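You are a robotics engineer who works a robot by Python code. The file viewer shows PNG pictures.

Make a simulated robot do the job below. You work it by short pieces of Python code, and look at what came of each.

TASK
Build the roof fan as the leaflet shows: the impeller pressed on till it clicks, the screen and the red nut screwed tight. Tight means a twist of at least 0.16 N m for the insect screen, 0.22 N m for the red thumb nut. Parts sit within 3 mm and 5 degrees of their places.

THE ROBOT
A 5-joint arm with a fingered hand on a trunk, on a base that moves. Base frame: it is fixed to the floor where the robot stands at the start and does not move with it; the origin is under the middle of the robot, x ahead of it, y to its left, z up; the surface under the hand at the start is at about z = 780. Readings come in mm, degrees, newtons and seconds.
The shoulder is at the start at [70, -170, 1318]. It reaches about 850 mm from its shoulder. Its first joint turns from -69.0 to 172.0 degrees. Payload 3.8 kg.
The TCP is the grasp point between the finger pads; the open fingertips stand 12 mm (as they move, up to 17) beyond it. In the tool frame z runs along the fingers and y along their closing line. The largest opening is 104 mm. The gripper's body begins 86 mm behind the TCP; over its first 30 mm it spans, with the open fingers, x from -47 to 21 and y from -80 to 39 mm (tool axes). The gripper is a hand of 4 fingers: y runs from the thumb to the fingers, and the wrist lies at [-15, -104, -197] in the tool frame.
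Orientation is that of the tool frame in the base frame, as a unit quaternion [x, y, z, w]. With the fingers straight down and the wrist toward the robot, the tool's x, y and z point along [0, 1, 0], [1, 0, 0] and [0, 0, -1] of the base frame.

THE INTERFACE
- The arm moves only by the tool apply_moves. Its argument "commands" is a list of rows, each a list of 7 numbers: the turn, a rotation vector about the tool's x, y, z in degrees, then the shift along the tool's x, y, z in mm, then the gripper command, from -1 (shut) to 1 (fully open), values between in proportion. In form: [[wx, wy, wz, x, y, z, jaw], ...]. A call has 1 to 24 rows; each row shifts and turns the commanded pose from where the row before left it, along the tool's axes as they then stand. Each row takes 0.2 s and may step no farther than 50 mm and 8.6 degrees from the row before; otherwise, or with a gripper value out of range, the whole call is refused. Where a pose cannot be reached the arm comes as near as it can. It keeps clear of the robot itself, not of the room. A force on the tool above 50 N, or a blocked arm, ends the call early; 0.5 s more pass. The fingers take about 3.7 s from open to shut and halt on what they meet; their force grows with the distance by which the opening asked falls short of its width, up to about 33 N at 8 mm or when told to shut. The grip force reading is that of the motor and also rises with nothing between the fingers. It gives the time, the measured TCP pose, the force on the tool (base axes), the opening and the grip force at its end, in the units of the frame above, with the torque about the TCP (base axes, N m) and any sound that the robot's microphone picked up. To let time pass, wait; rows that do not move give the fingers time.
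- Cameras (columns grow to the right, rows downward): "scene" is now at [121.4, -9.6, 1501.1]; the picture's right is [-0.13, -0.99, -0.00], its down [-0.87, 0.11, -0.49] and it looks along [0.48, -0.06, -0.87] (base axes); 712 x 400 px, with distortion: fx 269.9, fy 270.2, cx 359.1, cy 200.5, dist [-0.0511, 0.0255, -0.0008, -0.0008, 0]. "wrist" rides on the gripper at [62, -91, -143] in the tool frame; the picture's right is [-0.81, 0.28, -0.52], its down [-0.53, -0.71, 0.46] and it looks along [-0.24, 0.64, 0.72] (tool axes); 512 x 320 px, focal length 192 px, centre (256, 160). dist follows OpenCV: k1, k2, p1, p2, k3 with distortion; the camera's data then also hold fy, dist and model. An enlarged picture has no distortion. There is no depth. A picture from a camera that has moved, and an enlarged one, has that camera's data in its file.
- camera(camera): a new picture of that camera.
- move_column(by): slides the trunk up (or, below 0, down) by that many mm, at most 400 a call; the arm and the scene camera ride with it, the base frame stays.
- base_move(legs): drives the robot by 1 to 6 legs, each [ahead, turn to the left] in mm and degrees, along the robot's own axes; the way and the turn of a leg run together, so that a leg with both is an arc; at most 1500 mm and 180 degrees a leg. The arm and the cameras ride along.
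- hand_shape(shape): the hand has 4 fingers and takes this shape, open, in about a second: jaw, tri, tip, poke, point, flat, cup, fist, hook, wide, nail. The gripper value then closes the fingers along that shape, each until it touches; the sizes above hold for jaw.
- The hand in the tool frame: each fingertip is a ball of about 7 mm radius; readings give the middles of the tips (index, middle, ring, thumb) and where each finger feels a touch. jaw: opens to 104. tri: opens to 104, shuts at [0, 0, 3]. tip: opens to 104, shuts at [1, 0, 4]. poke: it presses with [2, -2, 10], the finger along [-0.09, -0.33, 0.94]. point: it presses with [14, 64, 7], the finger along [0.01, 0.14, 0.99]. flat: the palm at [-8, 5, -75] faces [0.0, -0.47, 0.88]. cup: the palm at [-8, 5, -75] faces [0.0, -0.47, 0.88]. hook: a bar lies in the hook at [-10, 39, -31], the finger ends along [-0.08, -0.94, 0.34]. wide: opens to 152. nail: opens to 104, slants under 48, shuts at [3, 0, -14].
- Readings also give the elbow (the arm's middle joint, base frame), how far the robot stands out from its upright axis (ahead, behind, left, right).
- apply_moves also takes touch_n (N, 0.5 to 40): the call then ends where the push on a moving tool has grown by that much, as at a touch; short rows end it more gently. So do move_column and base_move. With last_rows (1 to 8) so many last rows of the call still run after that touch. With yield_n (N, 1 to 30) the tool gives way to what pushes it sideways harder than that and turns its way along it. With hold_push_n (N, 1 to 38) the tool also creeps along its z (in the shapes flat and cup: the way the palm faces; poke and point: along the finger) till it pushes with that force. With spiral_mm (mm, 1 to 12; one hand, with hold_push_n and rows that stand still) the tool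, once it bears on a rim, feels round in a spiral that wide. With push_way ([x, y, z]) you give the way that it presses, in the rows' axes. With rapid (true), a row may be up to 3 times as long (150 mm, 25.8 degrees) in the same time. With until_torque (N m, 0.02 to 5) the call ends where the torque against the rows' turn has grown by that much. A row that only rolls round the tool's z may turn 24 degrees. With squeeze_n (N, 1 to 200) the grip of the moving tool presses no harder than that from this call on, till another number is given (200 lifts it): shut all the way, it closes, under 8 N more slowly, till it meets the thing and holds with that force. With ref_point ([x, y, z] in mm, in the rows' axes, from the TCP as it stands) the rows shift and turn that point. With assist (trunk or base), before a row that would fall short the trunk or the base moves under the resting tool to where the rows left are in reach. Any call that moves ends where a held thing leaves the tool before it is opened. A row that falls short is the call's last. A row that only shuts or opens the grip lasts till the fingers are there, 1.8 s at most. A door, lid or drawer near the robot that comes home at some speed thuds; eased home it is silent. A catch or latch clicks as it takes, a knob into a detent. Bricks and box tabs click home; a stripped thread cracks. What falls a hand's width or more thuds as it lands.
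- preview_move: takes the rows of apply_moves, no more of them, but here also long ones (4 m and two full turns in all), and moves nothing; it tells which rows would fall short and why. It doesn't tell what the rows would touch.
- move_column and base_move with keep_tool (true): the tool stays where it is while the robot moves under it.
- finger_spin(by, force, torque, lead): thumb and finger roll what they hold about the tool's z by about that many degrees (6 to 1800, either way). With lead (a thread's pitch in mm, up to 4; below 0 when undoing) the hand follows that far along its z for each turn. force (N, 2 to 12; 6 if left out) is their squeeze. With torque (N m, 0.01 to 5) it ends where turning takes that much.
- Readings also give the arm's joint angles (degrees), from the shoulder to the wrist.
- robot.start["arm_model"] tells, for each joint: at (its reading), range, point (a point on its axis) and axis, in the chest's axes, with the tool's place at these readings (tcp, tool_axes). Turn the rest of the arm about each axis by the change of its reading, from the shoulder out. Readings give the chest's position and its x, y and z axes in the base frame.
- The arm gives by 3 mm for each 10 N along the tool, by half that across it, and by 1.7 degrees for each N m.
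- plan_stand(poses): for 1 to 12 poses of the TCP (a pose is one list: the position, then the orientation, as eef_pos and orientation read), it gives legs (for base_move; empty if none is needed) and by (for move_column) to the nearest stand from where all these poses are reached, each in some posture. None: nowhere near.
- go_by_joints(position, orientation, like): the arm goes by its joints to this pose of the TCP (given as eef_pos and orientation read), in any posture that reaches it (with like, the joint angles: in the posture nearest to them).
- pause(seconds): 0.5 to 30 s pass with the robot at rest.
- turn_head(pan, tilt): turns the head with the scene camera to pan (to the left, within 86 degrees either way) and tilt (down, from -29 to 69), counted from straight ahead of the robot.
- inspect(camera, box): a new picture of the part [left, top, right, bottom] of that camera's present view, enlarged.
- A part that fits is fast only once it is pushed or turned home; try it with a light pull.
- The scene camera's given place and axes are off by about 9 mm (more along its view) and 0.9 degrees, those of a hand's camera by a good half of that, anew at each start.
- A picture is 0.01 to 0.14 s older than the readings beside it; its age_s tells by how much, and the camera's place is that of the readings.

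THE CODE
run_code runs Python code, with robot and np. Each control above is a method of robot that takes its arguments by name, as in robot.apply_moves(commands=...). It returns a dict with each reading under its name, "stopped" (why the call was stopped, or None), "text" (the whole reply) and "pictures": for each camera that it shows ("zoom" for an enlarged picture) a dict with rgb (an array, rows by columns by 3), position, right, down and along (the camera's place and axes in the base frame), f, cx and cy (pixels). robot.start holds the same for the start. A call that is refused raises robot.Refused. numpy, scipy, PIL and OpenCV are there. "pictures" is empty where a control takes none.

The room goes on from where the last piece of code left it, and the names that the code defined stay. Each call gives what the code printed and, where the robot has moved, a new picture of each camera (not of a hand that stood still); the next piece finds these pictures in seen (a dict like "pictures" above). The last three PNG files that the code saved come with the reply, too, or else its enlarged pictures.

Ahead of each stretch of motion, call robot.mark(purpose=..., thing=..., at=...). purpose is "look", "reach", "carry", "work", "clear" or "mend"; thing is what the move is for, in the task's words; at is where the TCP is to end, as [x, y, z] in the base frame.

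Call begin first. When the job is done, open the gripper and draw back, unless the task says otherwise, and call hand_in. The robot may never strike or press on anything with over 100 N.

Request:
begin()

```text
The code runs in /workdir/runs/start0.
clock: 0.0
eef_pos: [570.5, -432.9, 1028.1]
orientation: [0.707, 0.708, 0.0, 0.0]
contact_force: [0.3, 0.6, 0.4]
moment: [-0.03, 0.04, -0.02]
finger_gap: 103.5
gripper_force: 0.1
shape: jaw
fingertips: [[5.3, 58.1, 3.0], [-10.2, 58.6, 4.1], [-28.4, 57.9, 0.1], [0.0, -59.4, 1.8]]
joint angles: [-53.0, 133.2, 0.0, 87.6, 0.0, 2.4, 133.2]
elbow: [271.9, -417.7, 1432.4]
trunk travel left (down, up): [-770.0, 170.0]
robot x, y, heading: [3.1, 0.8, -0.1]
stands out: [646.0, 272.0, 309.0, 506.0]
chest position: [0.4, -0.1, 1318.2]
chest axes: [[1.0, 0.0, -0.0001], [0.0, 1.0, 0.0003], [0.0001, -0.0003, 1.0]]
head pan, tilt: [-7.4, 60.9]
at 0 s; pictures: scene, wrist
```

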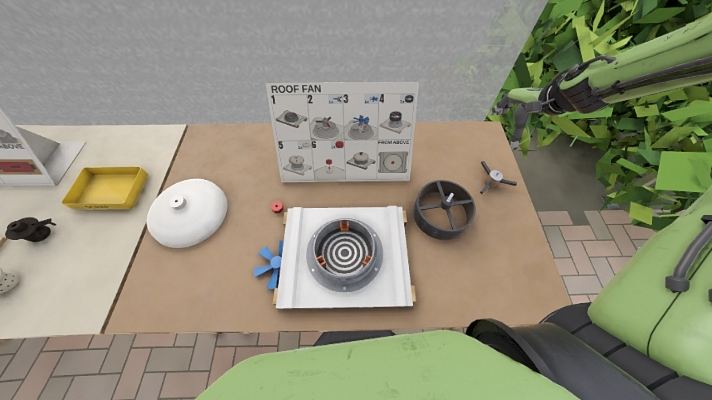

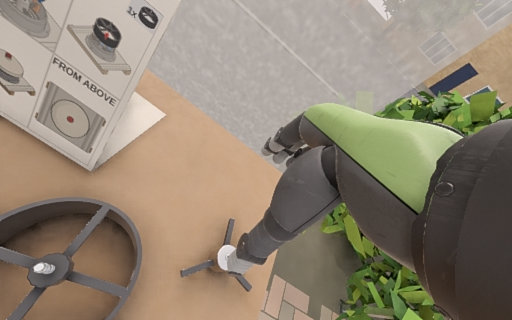

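```python
import json
from PIL import Image
print({k:(v if k not in('pictures',) else list(v.keys())) for k,v in robot.start.items()})
r=robot.inspect(camera="scene", box=[262,78,422,186])
z=r['pictures']['zoom']; print({k:(v if k!='rgb' else v.shape) for k,v in z.items()})
Image.fromarray(z['rgb']).save('leaf.png')
```

```text
{'stopped': None, 'text': 'clock: 0.0\neef_pos: [570.5, -432.9, 1028.1]\norientation: [0.707, 0.708, 0.0, 0.0]\ncontact_force: [0.3, 0.6, 0.4]\nmoment: [-0.03, 0.04, -0.02]\nfinger_gap: 103.5\ngripper_force: 0.1\nshape: jaw\nfingertips: [[5.3, 58.1, 3.0], [-10.2, 58.6, 4.1], [-28.4, 57.9, 0.1], [0.0, -59.4, 1.8]]\njoint angles: [-53.0, 133.2, 0.0, 87.6, 0.0, 2.4, 133.2]\nelbow: [271.9, -417.7, 1432.4]\ntrunk travel left (down, up): [-770.0, 170.0]\nrobot x, y, heading: [3.1, 0.8, -0.1]\nstands out: [646.0, 272.0, 309.0, 506.0]\nchest position: [0.4, -0.1, 1318.2]\nchest axes: [[1.0, 0.0, -0.0001], [0.0, 1.0, 0.0003], [0.0001, -0.0003, 1.0]]\nhead pan, tilt: [-7.4, 60.9]', 'clock': 0.0, 'eef_pos': [570.5, -432.9, 1028.1], 'orientation': [0.707, 0.708, 0.0, 0.0], 'contact_force': [0.3, 0.6, 0.4], 'moment': [-0.03, 0.04, -0.02], 'finger_gap': 103.5, 'gripper_force': 0.1, 'shape': 'jaw', 'fingertips': [[5.3, 58.1, 3.0], [-10.2, 58.6, 4.1], [-28.4, 57.9, 0.1], [0.0, -59.4, 1.8]], 'joint angles': [-53.0, 133.2, 0.0, 87.6, 0.0, 2.4, 133.2], 'elbow': [271.9, -417.7, 1432.4], 'trunk travel left (down, up)': [-770.0, 170.0], 'robot x, y, heading': [3.1, 0.8, -0.1], 'stands out': [646.0, 272.0, 309.0, 506.0], 'chest position': [0.4, -0.1, 1318.2], 'chest axes': [[1.0, 0.0, -0.0001], [0.0, 1.0, 0.0003], [0.0001, -0.0003, 1.0]], 'head pan, tilt': [-7.4, 60.9], 'pictures': ['scene', 'wrist'], 'arm_model': {'at': [-53.0, 133.2, 0.0, 87.61, 0.0, 2.39, 133.2], 'range':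 [[-66.0, 170.0], [-23.0, 147.0], [0.0, 0.0], [2.0, 144.0], [0.0, 0.0], [-115.0, 115.0], [-172.0, 172.0]], 'point': [[69.9, -100.1, 0.1], [69.9, -169.2, 0.1], [125.6, -243.5, 42.1], [273.4, -416.7, 116.4], [345.4, -441.1, 58.7], [465.7, -447.0, -91.8], [498.8, -447.0, -135.7]], 'axis': [[0.0, -1.0, 0.0003], [-0.6018, 0.0002, 0.7986], [0.0, 0.0, 0.0], [0.5822, 0.6847, 0.4385], [0.0, 0.0, 0.0], [0.5822, 0.6847, 0.4385], [0.6018, -0.0002, -0.7987]], 'slides': [False, False, False, False, False, False, False], 'tcp': [570.2, -432.0, -289.0], 'tool_axes': [[-0.0001, 1.0, -0.0003], [1.0, 0.0001, -0.0001], [-0.0001, -0.0003, -1.0]]}}
{'position': array([ 121.4,   -9.6, 1501.1]), 'right': array([-1.286e-01, -9.917e-01, -2.000e-04]), 'down': array([-0.8666,  0.1125, -0.4861]), 'along': array([ 0.4821, -0.0623, -0.8739]), 'f': 980.6, 'cx': 418.9, 'cy': 450.1, 'age_s': 0.089, 'rgb': (398, 712, 3)}
at 0 s; pictures: leaf.png
```

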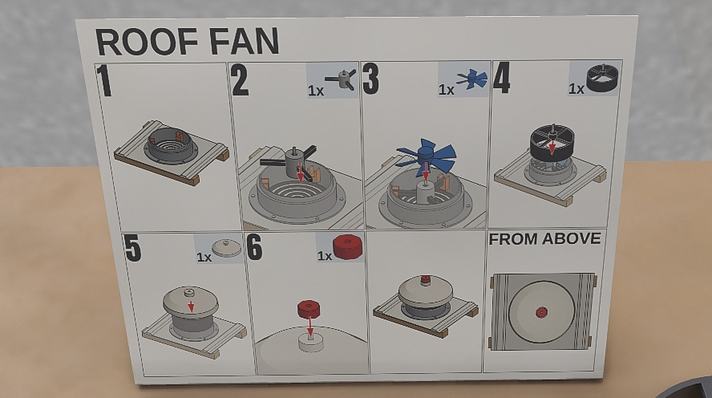

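```python
def zoom(box,name,cam="scene",up=1.5):
    r=robot.inspect(camera=cam, box=box)
    z=r['pictures']['zoom']
    im=Image.fromarray(z['rgb'])
    if up!=1: im=im.resize((int(im.width*up),int(im.height*up)),Image.LANCZOS)
    im.save(name)
    print(name,{k:(np.round(v,3) if k!='rgb' else v.shape) for k,v in z.items() if k in('f','cx','cy','rgb')})
    return z
zl1=zoom([300,90,380,140],'l1.png',up=2)
zl2=zoom([360,90,430,140],'l2.png',up=2)
zl3=zoom([275,138,380,182],'l3.png',up=2)
```

```text
l1.png {'f': np.float64(2116.4), 'cx': np.float64(506.6), 'cy': np.float64(872.6), 'rgb': (398, 712, 3)}
l2.png {'f': np.float64(2109.4), 'cx': np.float64(72.1), 'cy': np.float64(871.1), 'rgb': (398, 712, 3)}
l3.png {'f': np.float64(1821.0), 'cx': np.float64(570.4), 'cy': np.float64(472.7), 'rgb': (398, 712, 3)}
at 0 s; pictures: l1.png, l2.png, l3.png
```

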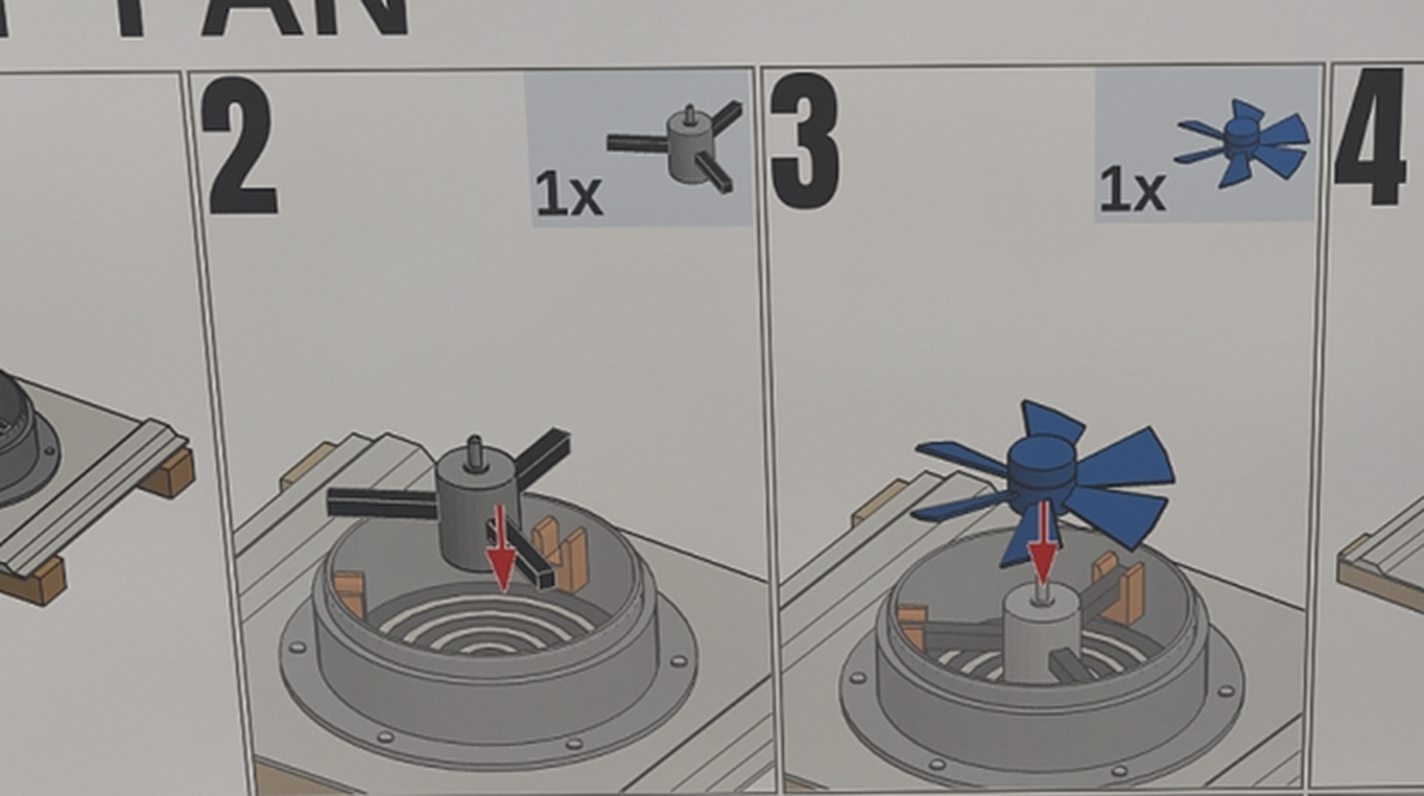

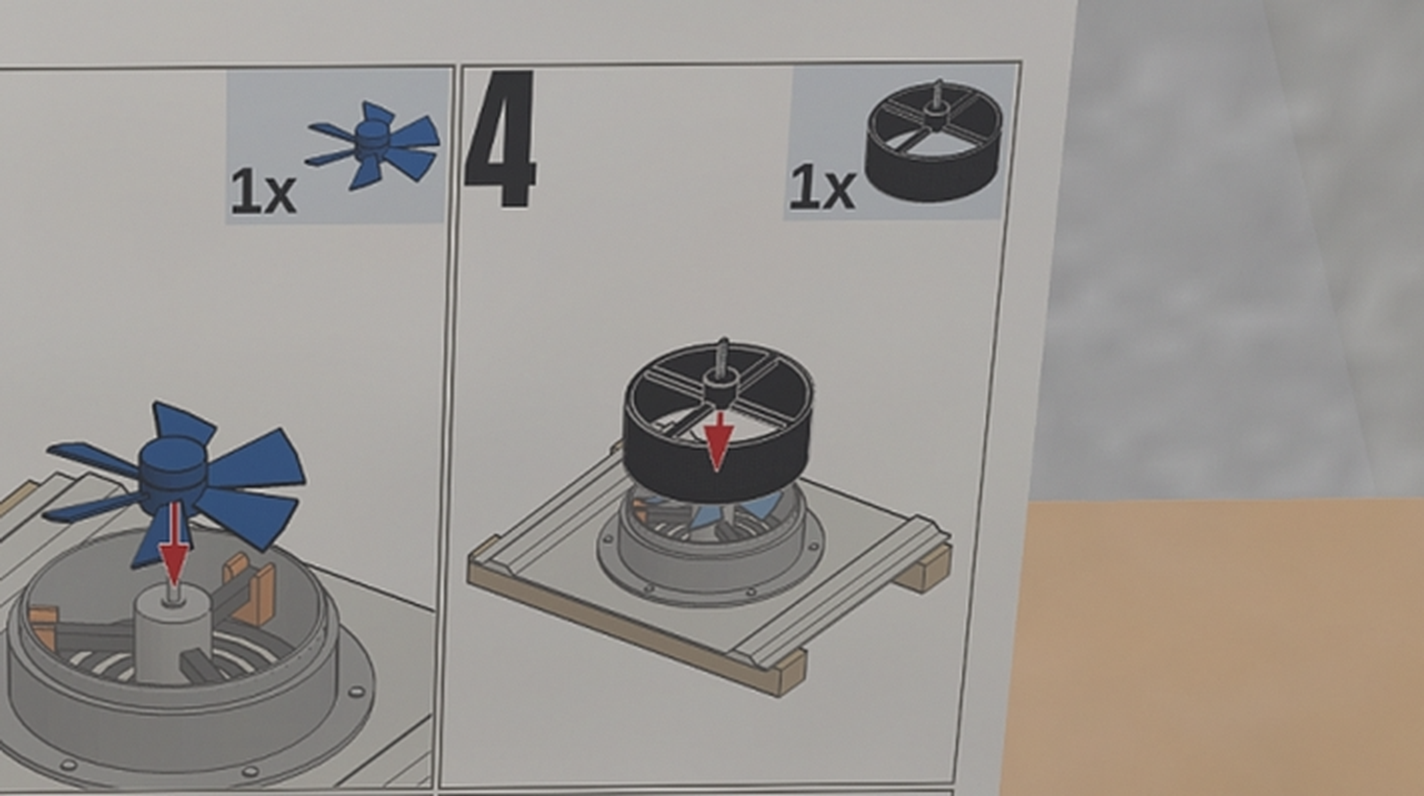

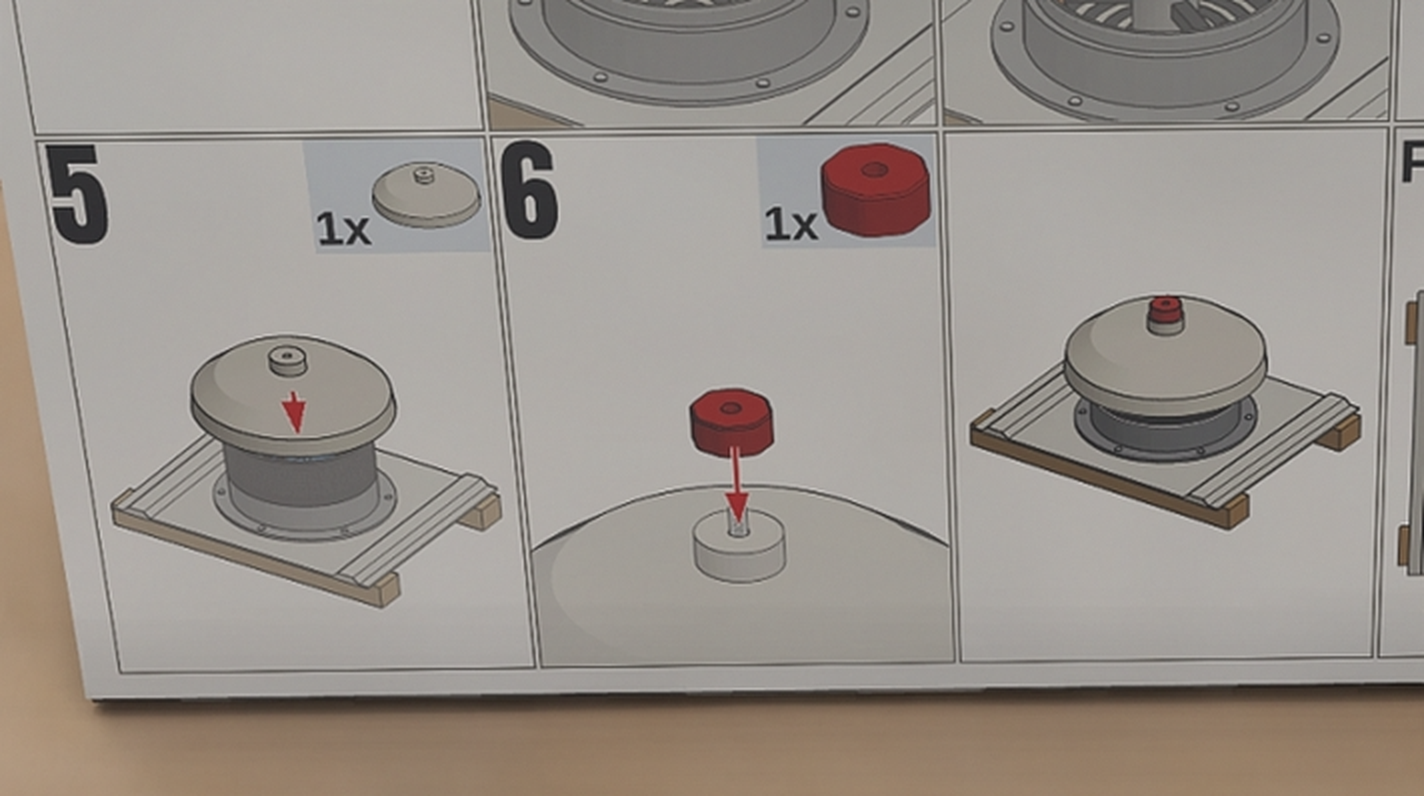

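```python
zb=zoom([295,210,395,295],'b.png',up=2)
zs=zoom([405,155,525,245],'s.png',up=2)
zi=zoom([235,192,315,295],'i.png',up=2)
```

```text
b.png {'f': np.float64(1252.1), 'cx': np.float64(421.8), 'cy': np.float64(-44.3), 'rgb': (398, 712, 3)}
s.png {'f': np.float64(1172.1), 'cx': np.float64(-110.9), 'cy': np.float64(200.6), 'rgb': (398, 712, 3)}
i.png {'f': np.float64(1028.6), 'cx': np.float64(679.7), 'cy': np.float64(32.4), 'rgb': (398, 712, 3)}
at 0 s; pictures: b.png, s.png, i.png
```

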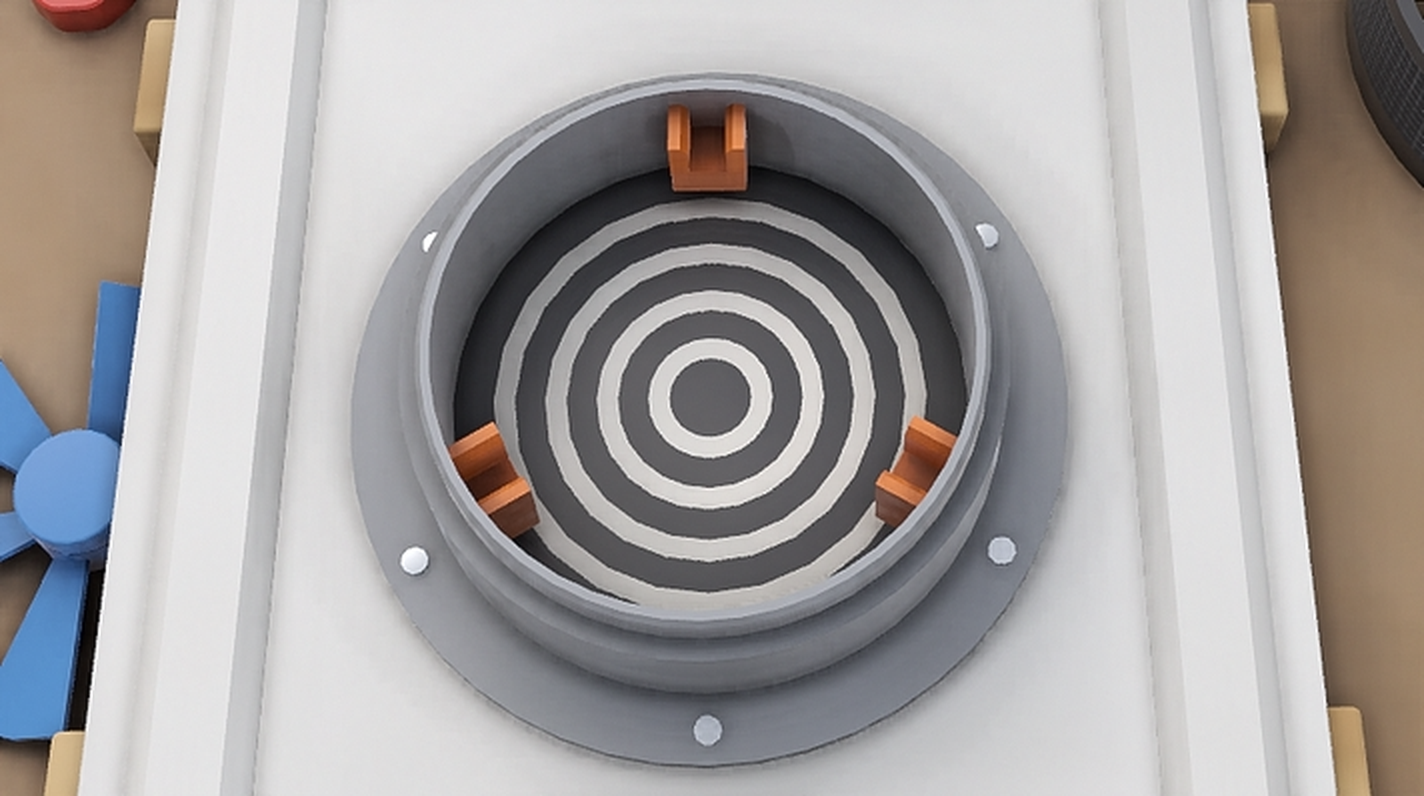

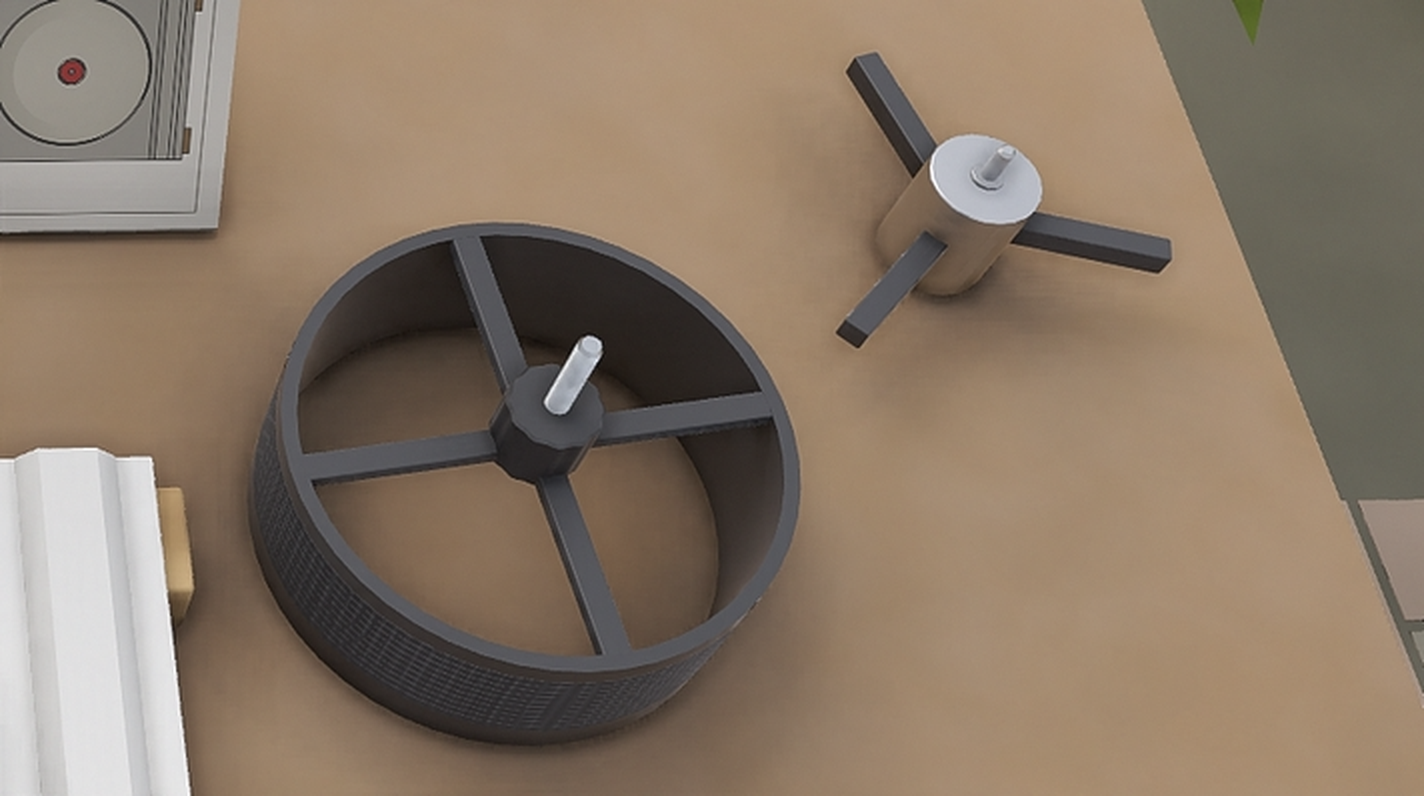

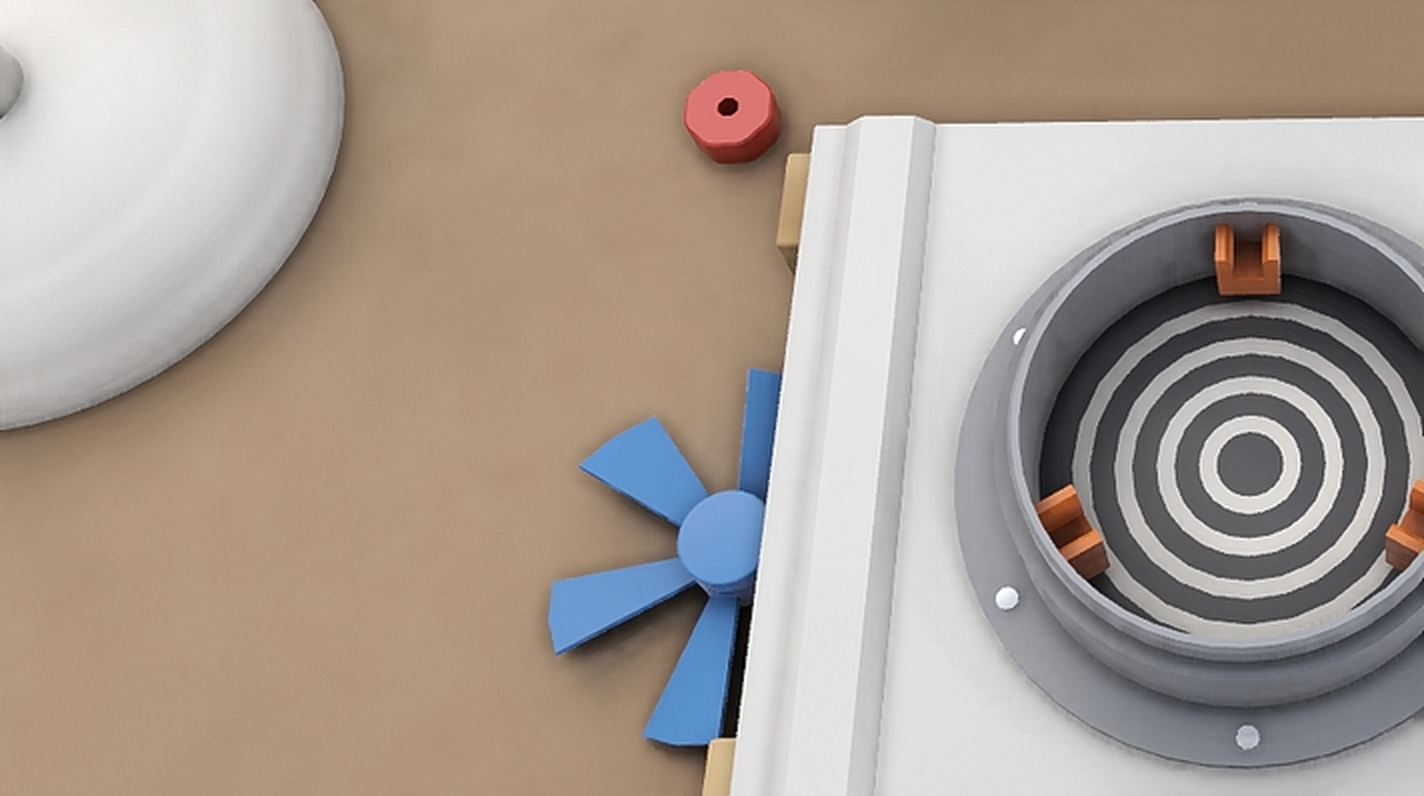

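```python
import cv2
from scipy.spatial.transform import Rotation as Rot
from scipy.optimize import least_squares
np.set_printoptions(precision=2,suppress=True,linewidth=160)
def ray(p,u,v):
    if 'dist' in p and p.get('dist') is not None:
        K=np.array([[p['f'],0,p['cx']],[0,p.get('fy',p['f']),p['cy']],[0,0,1]])
        xy=cv2.undistortPoints(np.array([[[u,v]]],float),K,np.array(p['dist'],float))[0,0]
    else: xy=[(u-p['cx'])/p['f'],(v-p['cy'])/p['f']]
    d=xy[0]*np.array(p['right'])+xy[1]*np.array(p['down'])+np.array(p['along'])
    return np.array(p['position'],float),d/np.linalg.norm(d)
def onz(p,u,v,z,s=1):
    o,d=ray(p,u/s,v/s); return o+d*(z-o[2])/d[2]
def proj(p,X):
    X=np.atleast_2d(X)-np.array(p['position'])
    a=X@np.array(p['along']); return np.c_[p['cx']+p['f']*(X@np.array(p['right']))/a,p['cy']+p['f']*(X@np.array(p['down']))/a]
def tri(rs):
    A=np.zeros((3,3));b=np.zeros(3)
    for o,d in rs:
        M=np.eye(3)-np.outer(d,d);A+=M;b+=M@o
    X=np.linalg.solve(A,b)
    return X,[round(float(np.linalg.norm(np.cross(X-o,d))),2) for o,d in rs]
print({k:(v if k!='rgb' else v.shape) for k,v in robot.start['pictures']['wrist'].items()})
print('base floor',onz(zb,710,398,820,2),'rim',onz(zb,703,350,870,2))
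print('spider foot',onz(zs,935,250,780,2),'top',onz(zs,986,178,830,2))
print('screen',onz(zs,540,445,840,2))
print('imp',onz(zi,728,538,805,2),'nut',onz(zi,728,107,798,2))
w1=zoom([165,205,275,305],'w1.png',cam='wrist',up=2)
w2=zoom([0,190,160,320],'w2.png',cam='wrist',up=2)
zc=zoom([140,170,240,255],'c.png',up=2)
```

```text
{'position': array([ 478.7, -370.4, 1171.2]), 'right': array([ 0.28, -0.81,  0.52]), 'down': array([-0.71, -0.53, -0.46]), 'along': array([ 0.64, -0.24, -0.73]), 'f': 192.5, 'cx': 256.0, 'cy': 160.0, 'age_s': 0.09, 'rgb': (320, 512, 3)}
base floor [346.88  -0.83 820.  ] rim [343.52  -0.99 870.  ]
spider foot [ 527.49 -487.91  780.  ] top [ 525.46 -483.07  830.  ]
screen [ 438.92 -295.94  840.  ]
imp [348.97 179.64 805.  ] nut [522.18 184.81 798.  ]
w1.png {'f': np.float64(616.2), 'cx': np.float64(371.2), 'cy': np.float64(-144.0), 'rgb': (320, 512, 3)}
w2.png {'f': np.float64(474.0), 'cx': np.float64(630.2), 'cy': np.float64(-73.8), 'rgb': (320, 512, 3)}
c.png {'f': np.float64(1235.2), 'cx': np.float64(1143.3), 'cy': np.float64(141.7), 'rgb': (398, 712, 3)}
at 0 s; pictures: w1.png, w2.png, c.png
```

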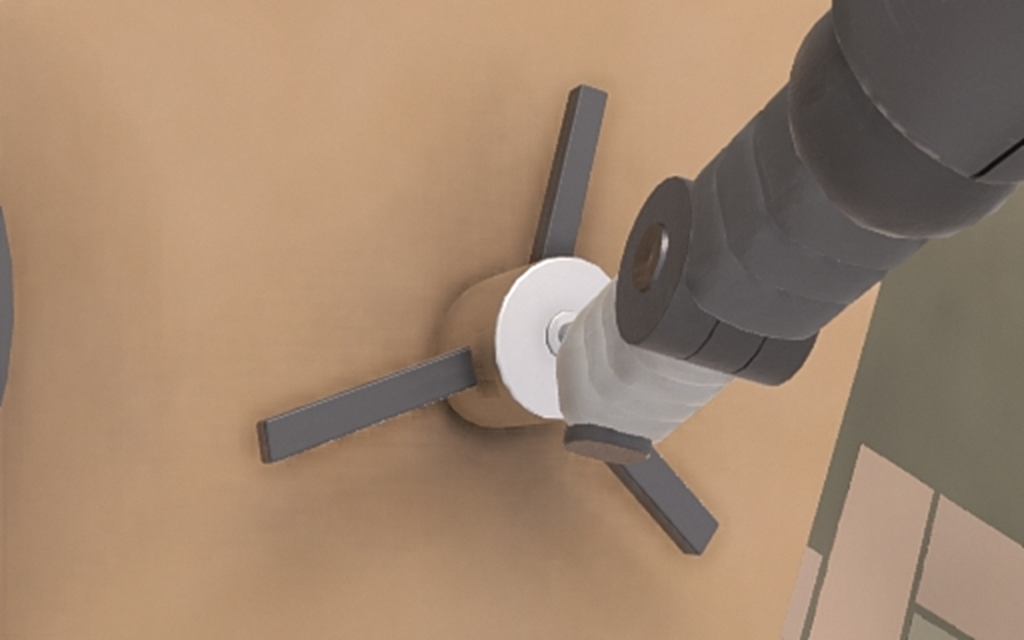

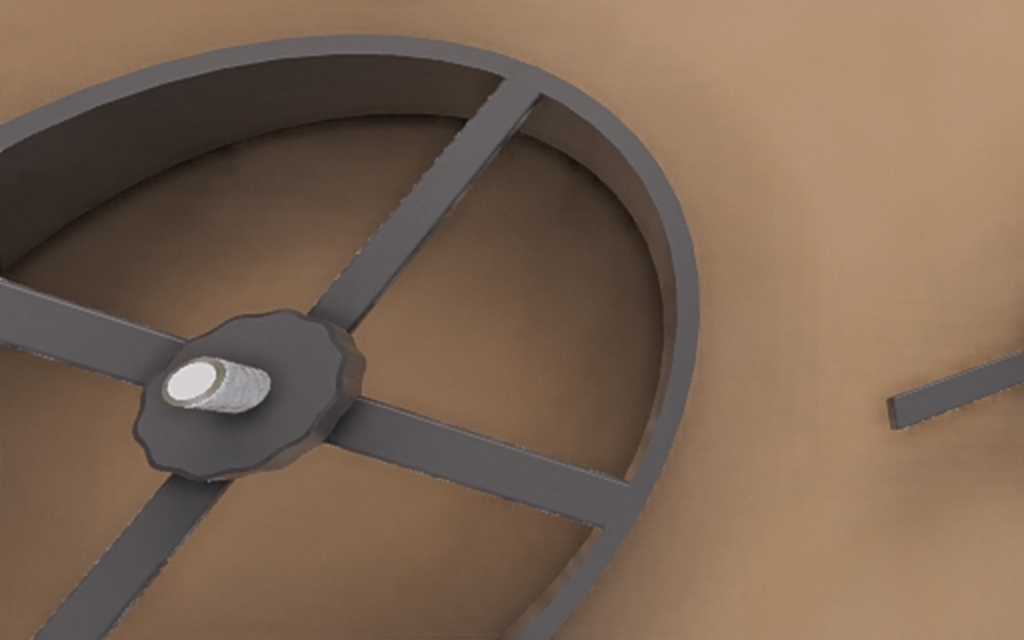

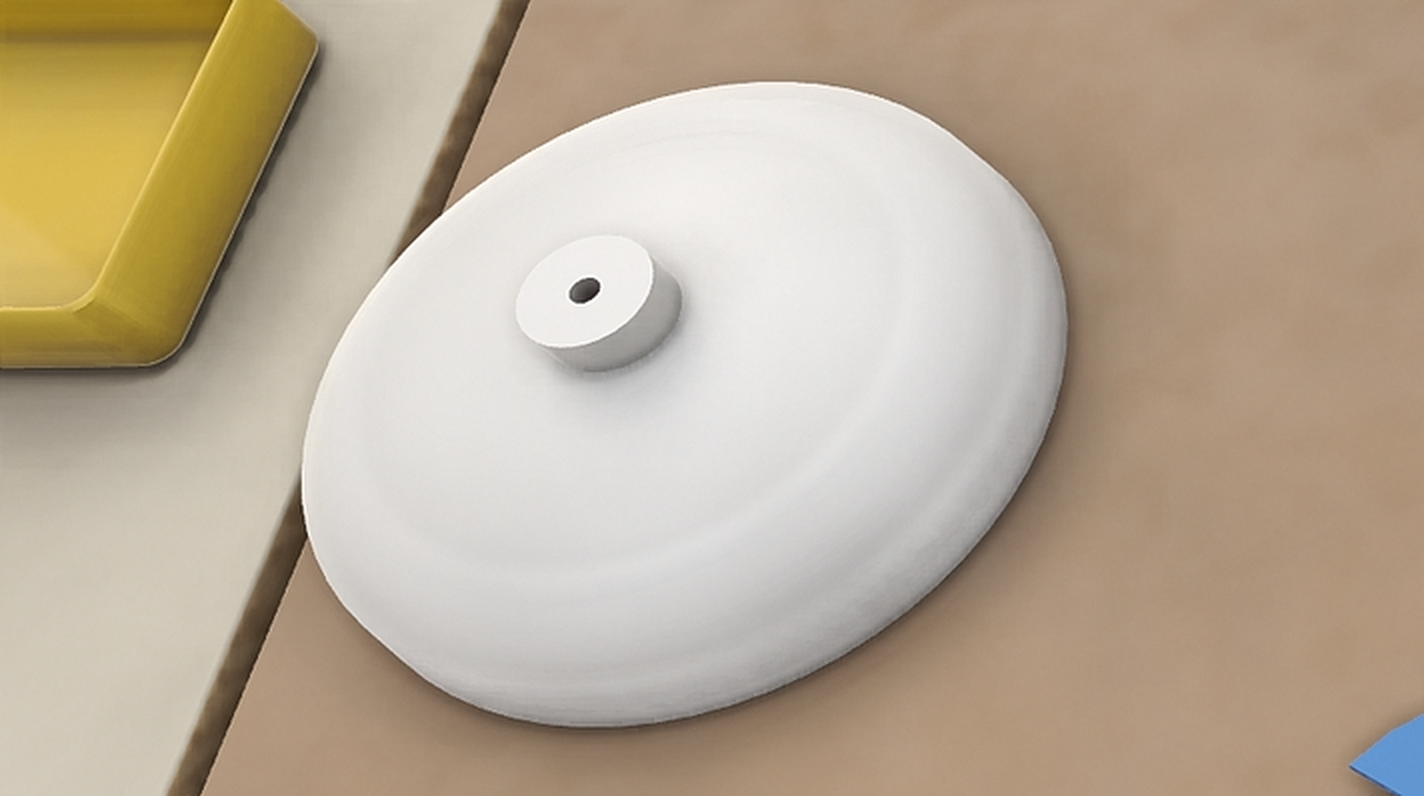

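```python
def R2(p,u,v,s=2): return ray(p,u/s,v/s)
for nm,a,b in [('arm1',(zs,866,56),(w1,592,88)),('arm2',(zs,852,330),(w1,268,441)),('arm3',(zs,1170,250),(w1,709,539)),('mtop',(zs,986,178),(w1,565,335)),
               ('stud tip',(zs,590,346),(w2,192,381)),('stud base',(zs,557,405),(w2,243,390)),('spk far',(zs,467,238),(w2,524,86)),('spk right',(zs,772,404),(w2,620,507))]:
    print(nm,tri([R2(*a),R2(*b)]))
AM=robot.start['arm_model']
JI=[0,1,3,5,6]
q0=np.array(AM['at'])[JI]; JP=np.array(AM['point'])[JI]; JA=np.array(AM['axis'])[JI]; JA/=np.linalg.norm(JA,axis=1)[:,None]
JR=np.array(AM['range'])[JI]
TCP0=np.array(AM['tcp']); RT0=Rot.from_matrix(np.array(AM['tool_axes']).T).as_matrix()
def fk(q,full=False):
    R=np.eye(3);t=np.zeros(3);pts=[]
    for i in range(5):
        pts.append(R@JP[i]+t)
        Ri=Rot.from_rotvec(JA[i]*np.radians(q[i]-q0[i])).as_matrix()
        t=t+R@(JP[i]-Ri@JP[i]);R=R@Ri
    return (R@TCP0+t,R@RT0,np.array(pts)) if full else (R@TCP0+t,R@RT0)
def Rdown(psi):
    c,s=np.cos(np.radians(psi)),np.sin(np.radians(psi))
    return np.array([[-s,c,0],[c,s,0],[0,0,-1.]]).T
def ik(p,R,qi=None,hi=1318.2,base=(0,0,0)):
    Rb=Rot.from_euler('z',base[2],degrees=True).as_matrix()
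    pl=Rb.T@(np.array(p)-[base[0],base[1],0]);Rl=Rb.T@R
    def f(x):
        a,b=fk(x[:5]); return np.r_[a+[0,0,x[5]]-pl,200*Rot.from_matrix(b@Rl.T).as_rotvec()]
    x0=np.r_[q0 if qi is None else qi,hi]
    lo=np.r_[JR[:,0],548.];up=np.r_[JR[:,1],1488.]
    s=least_squares(f,np.clip(x0,lo+1e-3,up-1e-3),bounds=(lo,up),x_scale=[1,1,1,1,1,5])
    return s.x,np.linalg.norm(s.fun)
for nm,p in [('spider',[525,-483,820]),('base',[345,0,880]),('screen',[439,-296,850]),('imp',[349,250,800]),('nut',[522,185,790]),('cap',[520,450,840])]:
    print(nm)
    for psi in range(-75,120,15):
        best=None
        for qi in [q0,[0,30,90,0,0],[-30,90,90,0,90],[60,0,60,-30,0]]:
            x,e=ik(p,Rdown(psi),qi)
            if e<0.5:
                if best is None: best=[x]
                elif all(np.abs(x-b).max()>3 for b in best): best.append(x)
        if best: print('  ',psi,[np.round(b).astype(int).tolist() for b in best])
```

```text
arm1 (array([ 655.68, -519.79,  734.23]), [9.77, 9.77])
arm2 (array([ 516.59, -459.9 ,  751.22]), [4.51, 4.51])
arm3 (array([ 546.5 , -616.47,  724.93]), [0.44, 0.44])
mtop (array([ 575.38, -534.73,  751.43]), [4.52, 4.52])
stud tip (array([ 461.  , -303.22,  872.58]), [7.02, 7.02])
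stud base (array([ 460.9 , -303.68,  834.84]), [7.18, 7.18])
spk far (array([ 543.73, -301.69,  813.67]), [9.58, 9.58])
spk right (array([ 465.67, -390.76,  802.94]), [5.54, 5.54])
spider
   -75 [[28, 37, 91, -105, 61, 1125]]
   -60 [[16, 31, 75, -71, 56, 1296]]
   -45 [[24, 25, 36, -32, 40, 1434]]
   -15 [[-61, 127, 88, -10, 140, 1179]]
   0 [[-53, 122, 86, 4, 122, 1142]]
   15 [[-49, 120, 81, 19, 109, 1109]]
   30 [[-46, 122, 74, 36, 99, 1065]]
   45 [[-42, 125, 65, 57, 91, 993]]
base
screen
   -30 [[-6, 22, 118, -81, 38, 1292]]
   0 [[-53, 132, 128, -38, 132, 1188]]
   15 [[-48, 124, 125, -24, 112, 1178]]
   30 [[-46, 121, 120, -9, 98, 1174]]
   45 [[-45, 122, 114, 6, 87, 1165]]
   60 [[-44, 125, 109, 20, 78, 1148]]
   75 [[-43, 129, 104, 34, 70, 1123]]
   90 [[-43, 134, 99, 48, 61, 1093]]
   105 [[-43, 140, 95, 60, 51, 1069]]
imp
nut
cap
at 0 s; pictures: none, as the robot has not moved
```

```python
sc=robot.start['pictures']['scene']; print({k:(v if k!='rgb' else v.shape) for k,v in sc.items()})
sc0=dict(sc); 
for k in('right','down','along'): sc0[k]=zb[k]
for nm,uv,zz in [('table FL',(105,333),780),('table F mid',(460,327),780),('table R',(570,300),780),('table BR',(501,122),780),('table BL',(187,124),780),
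              ('sheet FL',(276,308),820),('sheet FR',(412,305),820),('sheet BL',(287,208),820),('sheet BR',(402,207),820),('leaf BL',(281,182),780),('leaf BR',(410,181),780)]:
    print(nm,onz(sc0,*uv,zz))
def quat(R): return Rot.from_matrix(R).as_quat().tolist()
for nm,p in [('spider',[525,-483,820]),('base',[345,0,880]),('screen',[439,-296,850]),('imp',[349,250,800]),('nut',[522,185,790]),('cap',[520,450,840])]:
    for psi in (0,45,90):
        r=robot.plan_stand(poses=[list(p)+quat(Rdown(psi))])
        print(nm,psi,r if r is None else r.get('text'))
```

```text
{'position': array([ 121.4,   -9.6, 1501.1]), 'right': array([-0.13, -0.99, -0.  ]), 'down': array([-0.87,  0.11, -0.49]), 'along': array([ 0.48, -0.06, -0.87]), 'f': 269.9, 'cx': 359.1, 'cy': 200.5, 'fy': 270.2, 'dist': array([-0.05,  0.03, -0.  , -0.  ,  0.  ]), 'model': 'radial', 'age_s': 0.089, 'rgb': (400, 712, 3)}
table FL [230.85 602.92 780.  ]
table F mid [ 134.59 -261.41  780.  ]
table R [ 155.81 -565.78  780.  ]
table BR [ 781.59 -627.    780.  ]
table BL [922.21 529.57 780.  ]
sheet FL [231.63 176.17 820.  ]
sheet FR [ 196.95 -147.11  820.  ]
sheet BL [499.3  148.93 820.  ]
sheet BR [ 460.33 -176.86  820.  ]
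leaf BL [618.12 177.4  780.  ]
leaf BR [ 568.82 -231.32  780.  ]
spider 0 legs: [[0.0, -63.4], [167.7, 0.0], [0.0, 93.4]]
by: 100.0
spider 45 legs: [[0.0, -45.0], [212.1, 0.0], [0.0, 45.0]]
by: -100.0
spider 90 legs: [[0.0, -45.0], [106.1, 0.0], [0.0, 60.0]]
by: -100.0
base 0 legs: [[0.0, -63.4], [-167.7, 0.0], [0.0, 63.4]]
by: 0.0
base 45 legs: [[0.0, -90.0], [-225.0, 0.0], [0.0, 90.0]]
by: -100.0
base 90 legs: [[0.0, -63.4], [-167.7, 0.0], [0.0, 78.4]]
by: -100.0
screen 0 legs: [[0.0, -90.0], [150.0, 0.0], [0.0, 90.0]]
by: 100.0
screen 45 legs: None
by: None
screen 90 legs: [[75.0, 0.0]]
by: -100.0
imp 0 legs: None
by: None
imp 45 legs: None
by: None
imp 90 legs: None
by: None
nut 0 legs: [[0.0, -90.0], [-300.0, 0.0], [0.0, 105.0]]
by: 0.0
nut 45 legs: [[-75.0, 0.0], [0.0, 15.0]]
by: -400.0
nut 90 legs: None
by: None
cap 0 legs: [[0.0, -82.9], [-604.7, 0.0], [0.0, 82.9]]
by: 0.0
cap 45 legs: [[0.0, -90.0], [-225.0, 0.0], [0.0, 120.0]]
by: 0.0
cap 90 legs: [[0.0, 90.0]]
by: -100.0
at 0 s; pictures: scene, wrist
```

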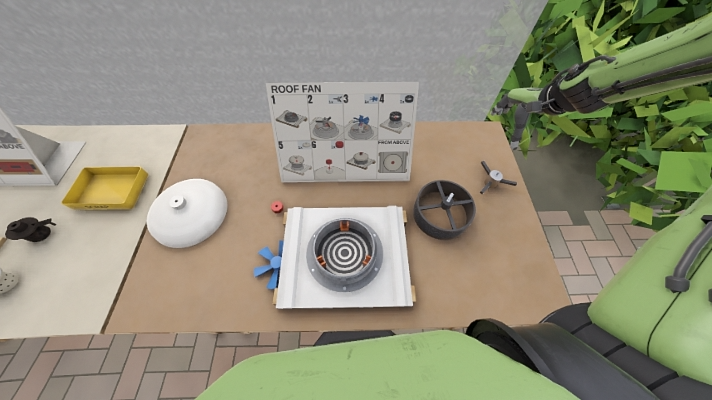

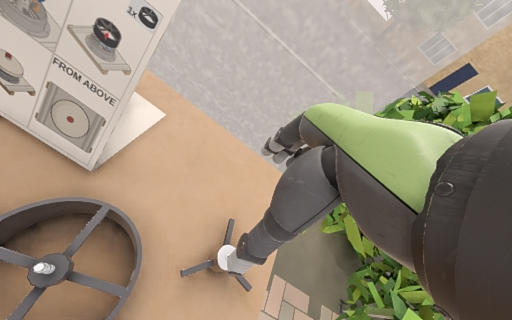

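```python
# analytic: plane arm. wrist point & roll axis in tool frame
Wt=RT0.T@(JP[3]-TCP0); At=RT0.T@JA[4]; print('wrist',Wt,'axis',At, 'roll pt',RT0.T@(JP[4]-TCP0))
def fkv(Q):
    Q=np.atleast_2d(Q);n=len(Q);R=np.tile(np.eye(3),(n,1,1));t=np.zeros((n,3));pts=[];ax=[]
    for i in range(5):
        pts.append(R@JP[i]+t);ax.append(R@JA[i])
        Ri=Rot.from_rotvec(np.radians(Q[:,i]-q0[i])[:,None]*JA[i]).as_matrix()
        t=t+np.einsum('nij,nj->ni',R,JP[i]-Ri@JP[i]);R=R@Ri
    return R@TCP0+t,R@RT0,pts,ax
rng=np.random.default_rng(0)
N=400000
Q=np.zeros((N,5));Q[:,:3]=rng.uniform(JR[:3,0],JR[:3,1],(N,3))
p,R,pts,ax=fkv(Q)
a=ax[4];n=ax[3];b=np.cross(n,a)
amp=np.hypot(a[:,2],b[:,2]);ph=np.arctan2(b[:,2],a[:,2]);ok=amp>At[2]
S=[]
for sg in(1,-1):
    Q2=Q[ok].copy();Q2[:,3]=(np.degrees(ph[ok]+sg*np.arccos(-At[2]/amp[ok]))+180)%360-180
    p,R,pts,ax=fkv(Q2);a2=ax[4];z=R[:,:,2];d=np.array([0,0,-1.])
    zp=z-a2*(z*a2).sum(1)[:,None];dp=d-a2*(a2@d)[:,None]
    Q2[:,4]=np.degrees(np.arctan2((np.cross(zp,dp)*a2).sum(1),(zp*dp).sum(1)))
    p,R,pts,ax=fkv(Q2);psi=np.degrees(np.arctan2(R[:,1,1],R[:,0,1]))
    m=(np.abs(Q2[:,3])<115)&(np.abs(Q2[:,4])<172)
    S.append(np.c_[p,psi,Q2,pts[2]][m])
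S=np.vstack(S);print(S.shape)
try:
    import matplotlib;print('mpl ok')
except Exception as e: print(e)
def mapimg(S,col,lo,hi,title):
    im=np.full((500,600,3),255,np.uint8)
    u=(250-S[:,1]/3).astype(int);v=(330-S[:,0]/3).astype(int);m=(u>=0)&(u<600)&(v>=0)&(v<500)
    c=cv2.applyColorMap(np.clip((S[m,col]-lo)/(hi-lo)*255,0,255).astype(np.uint8)[:,None],cv2.COLORMAP_JET)[:,0,::-1]
    for du in(0,1):
        for dv in(0,1): im[np.clip(v[m]+dv,0,499),np.clip(u[m]+du,0,599)]=c
    for g in range(-1000,1000,200):
        cv2.line(im,(int(250-g/3),0),(int(250-g/3),499),(0,0,0) if g==0 else (170,170,170),1);cv2.line(im,(0,int(330-g/3)),(599,int(330-g/3)),(0,0,0) if g==0 else(170,170,170),1)
    cv2.putText(im,title,(5,20),0,0.6,(0,0,0),1);return im
ims=[mapimg(S[(S[:,2]>z0)&(S[:,2]<z0+100)],3,-90,180,'dz %d..%d psi -90(blue)..180(red)'%(z0,z0+100)) for z0 in(-700,-600,-500,-400,-300,-200)]
Image.fromarray(np.vstack([np.hstack(ims[:3]),np.hstack(ims[3:])])).save('map.png')
```

```text
wrist [ -15.05 -104.52 -197.19] axis [-0.   0.6  0.8] roll pt [ -15.04  -71.42 -153.29]
(247007, 12)
No module named 'matplotlib'
at 0 s; pictures: map.png
```

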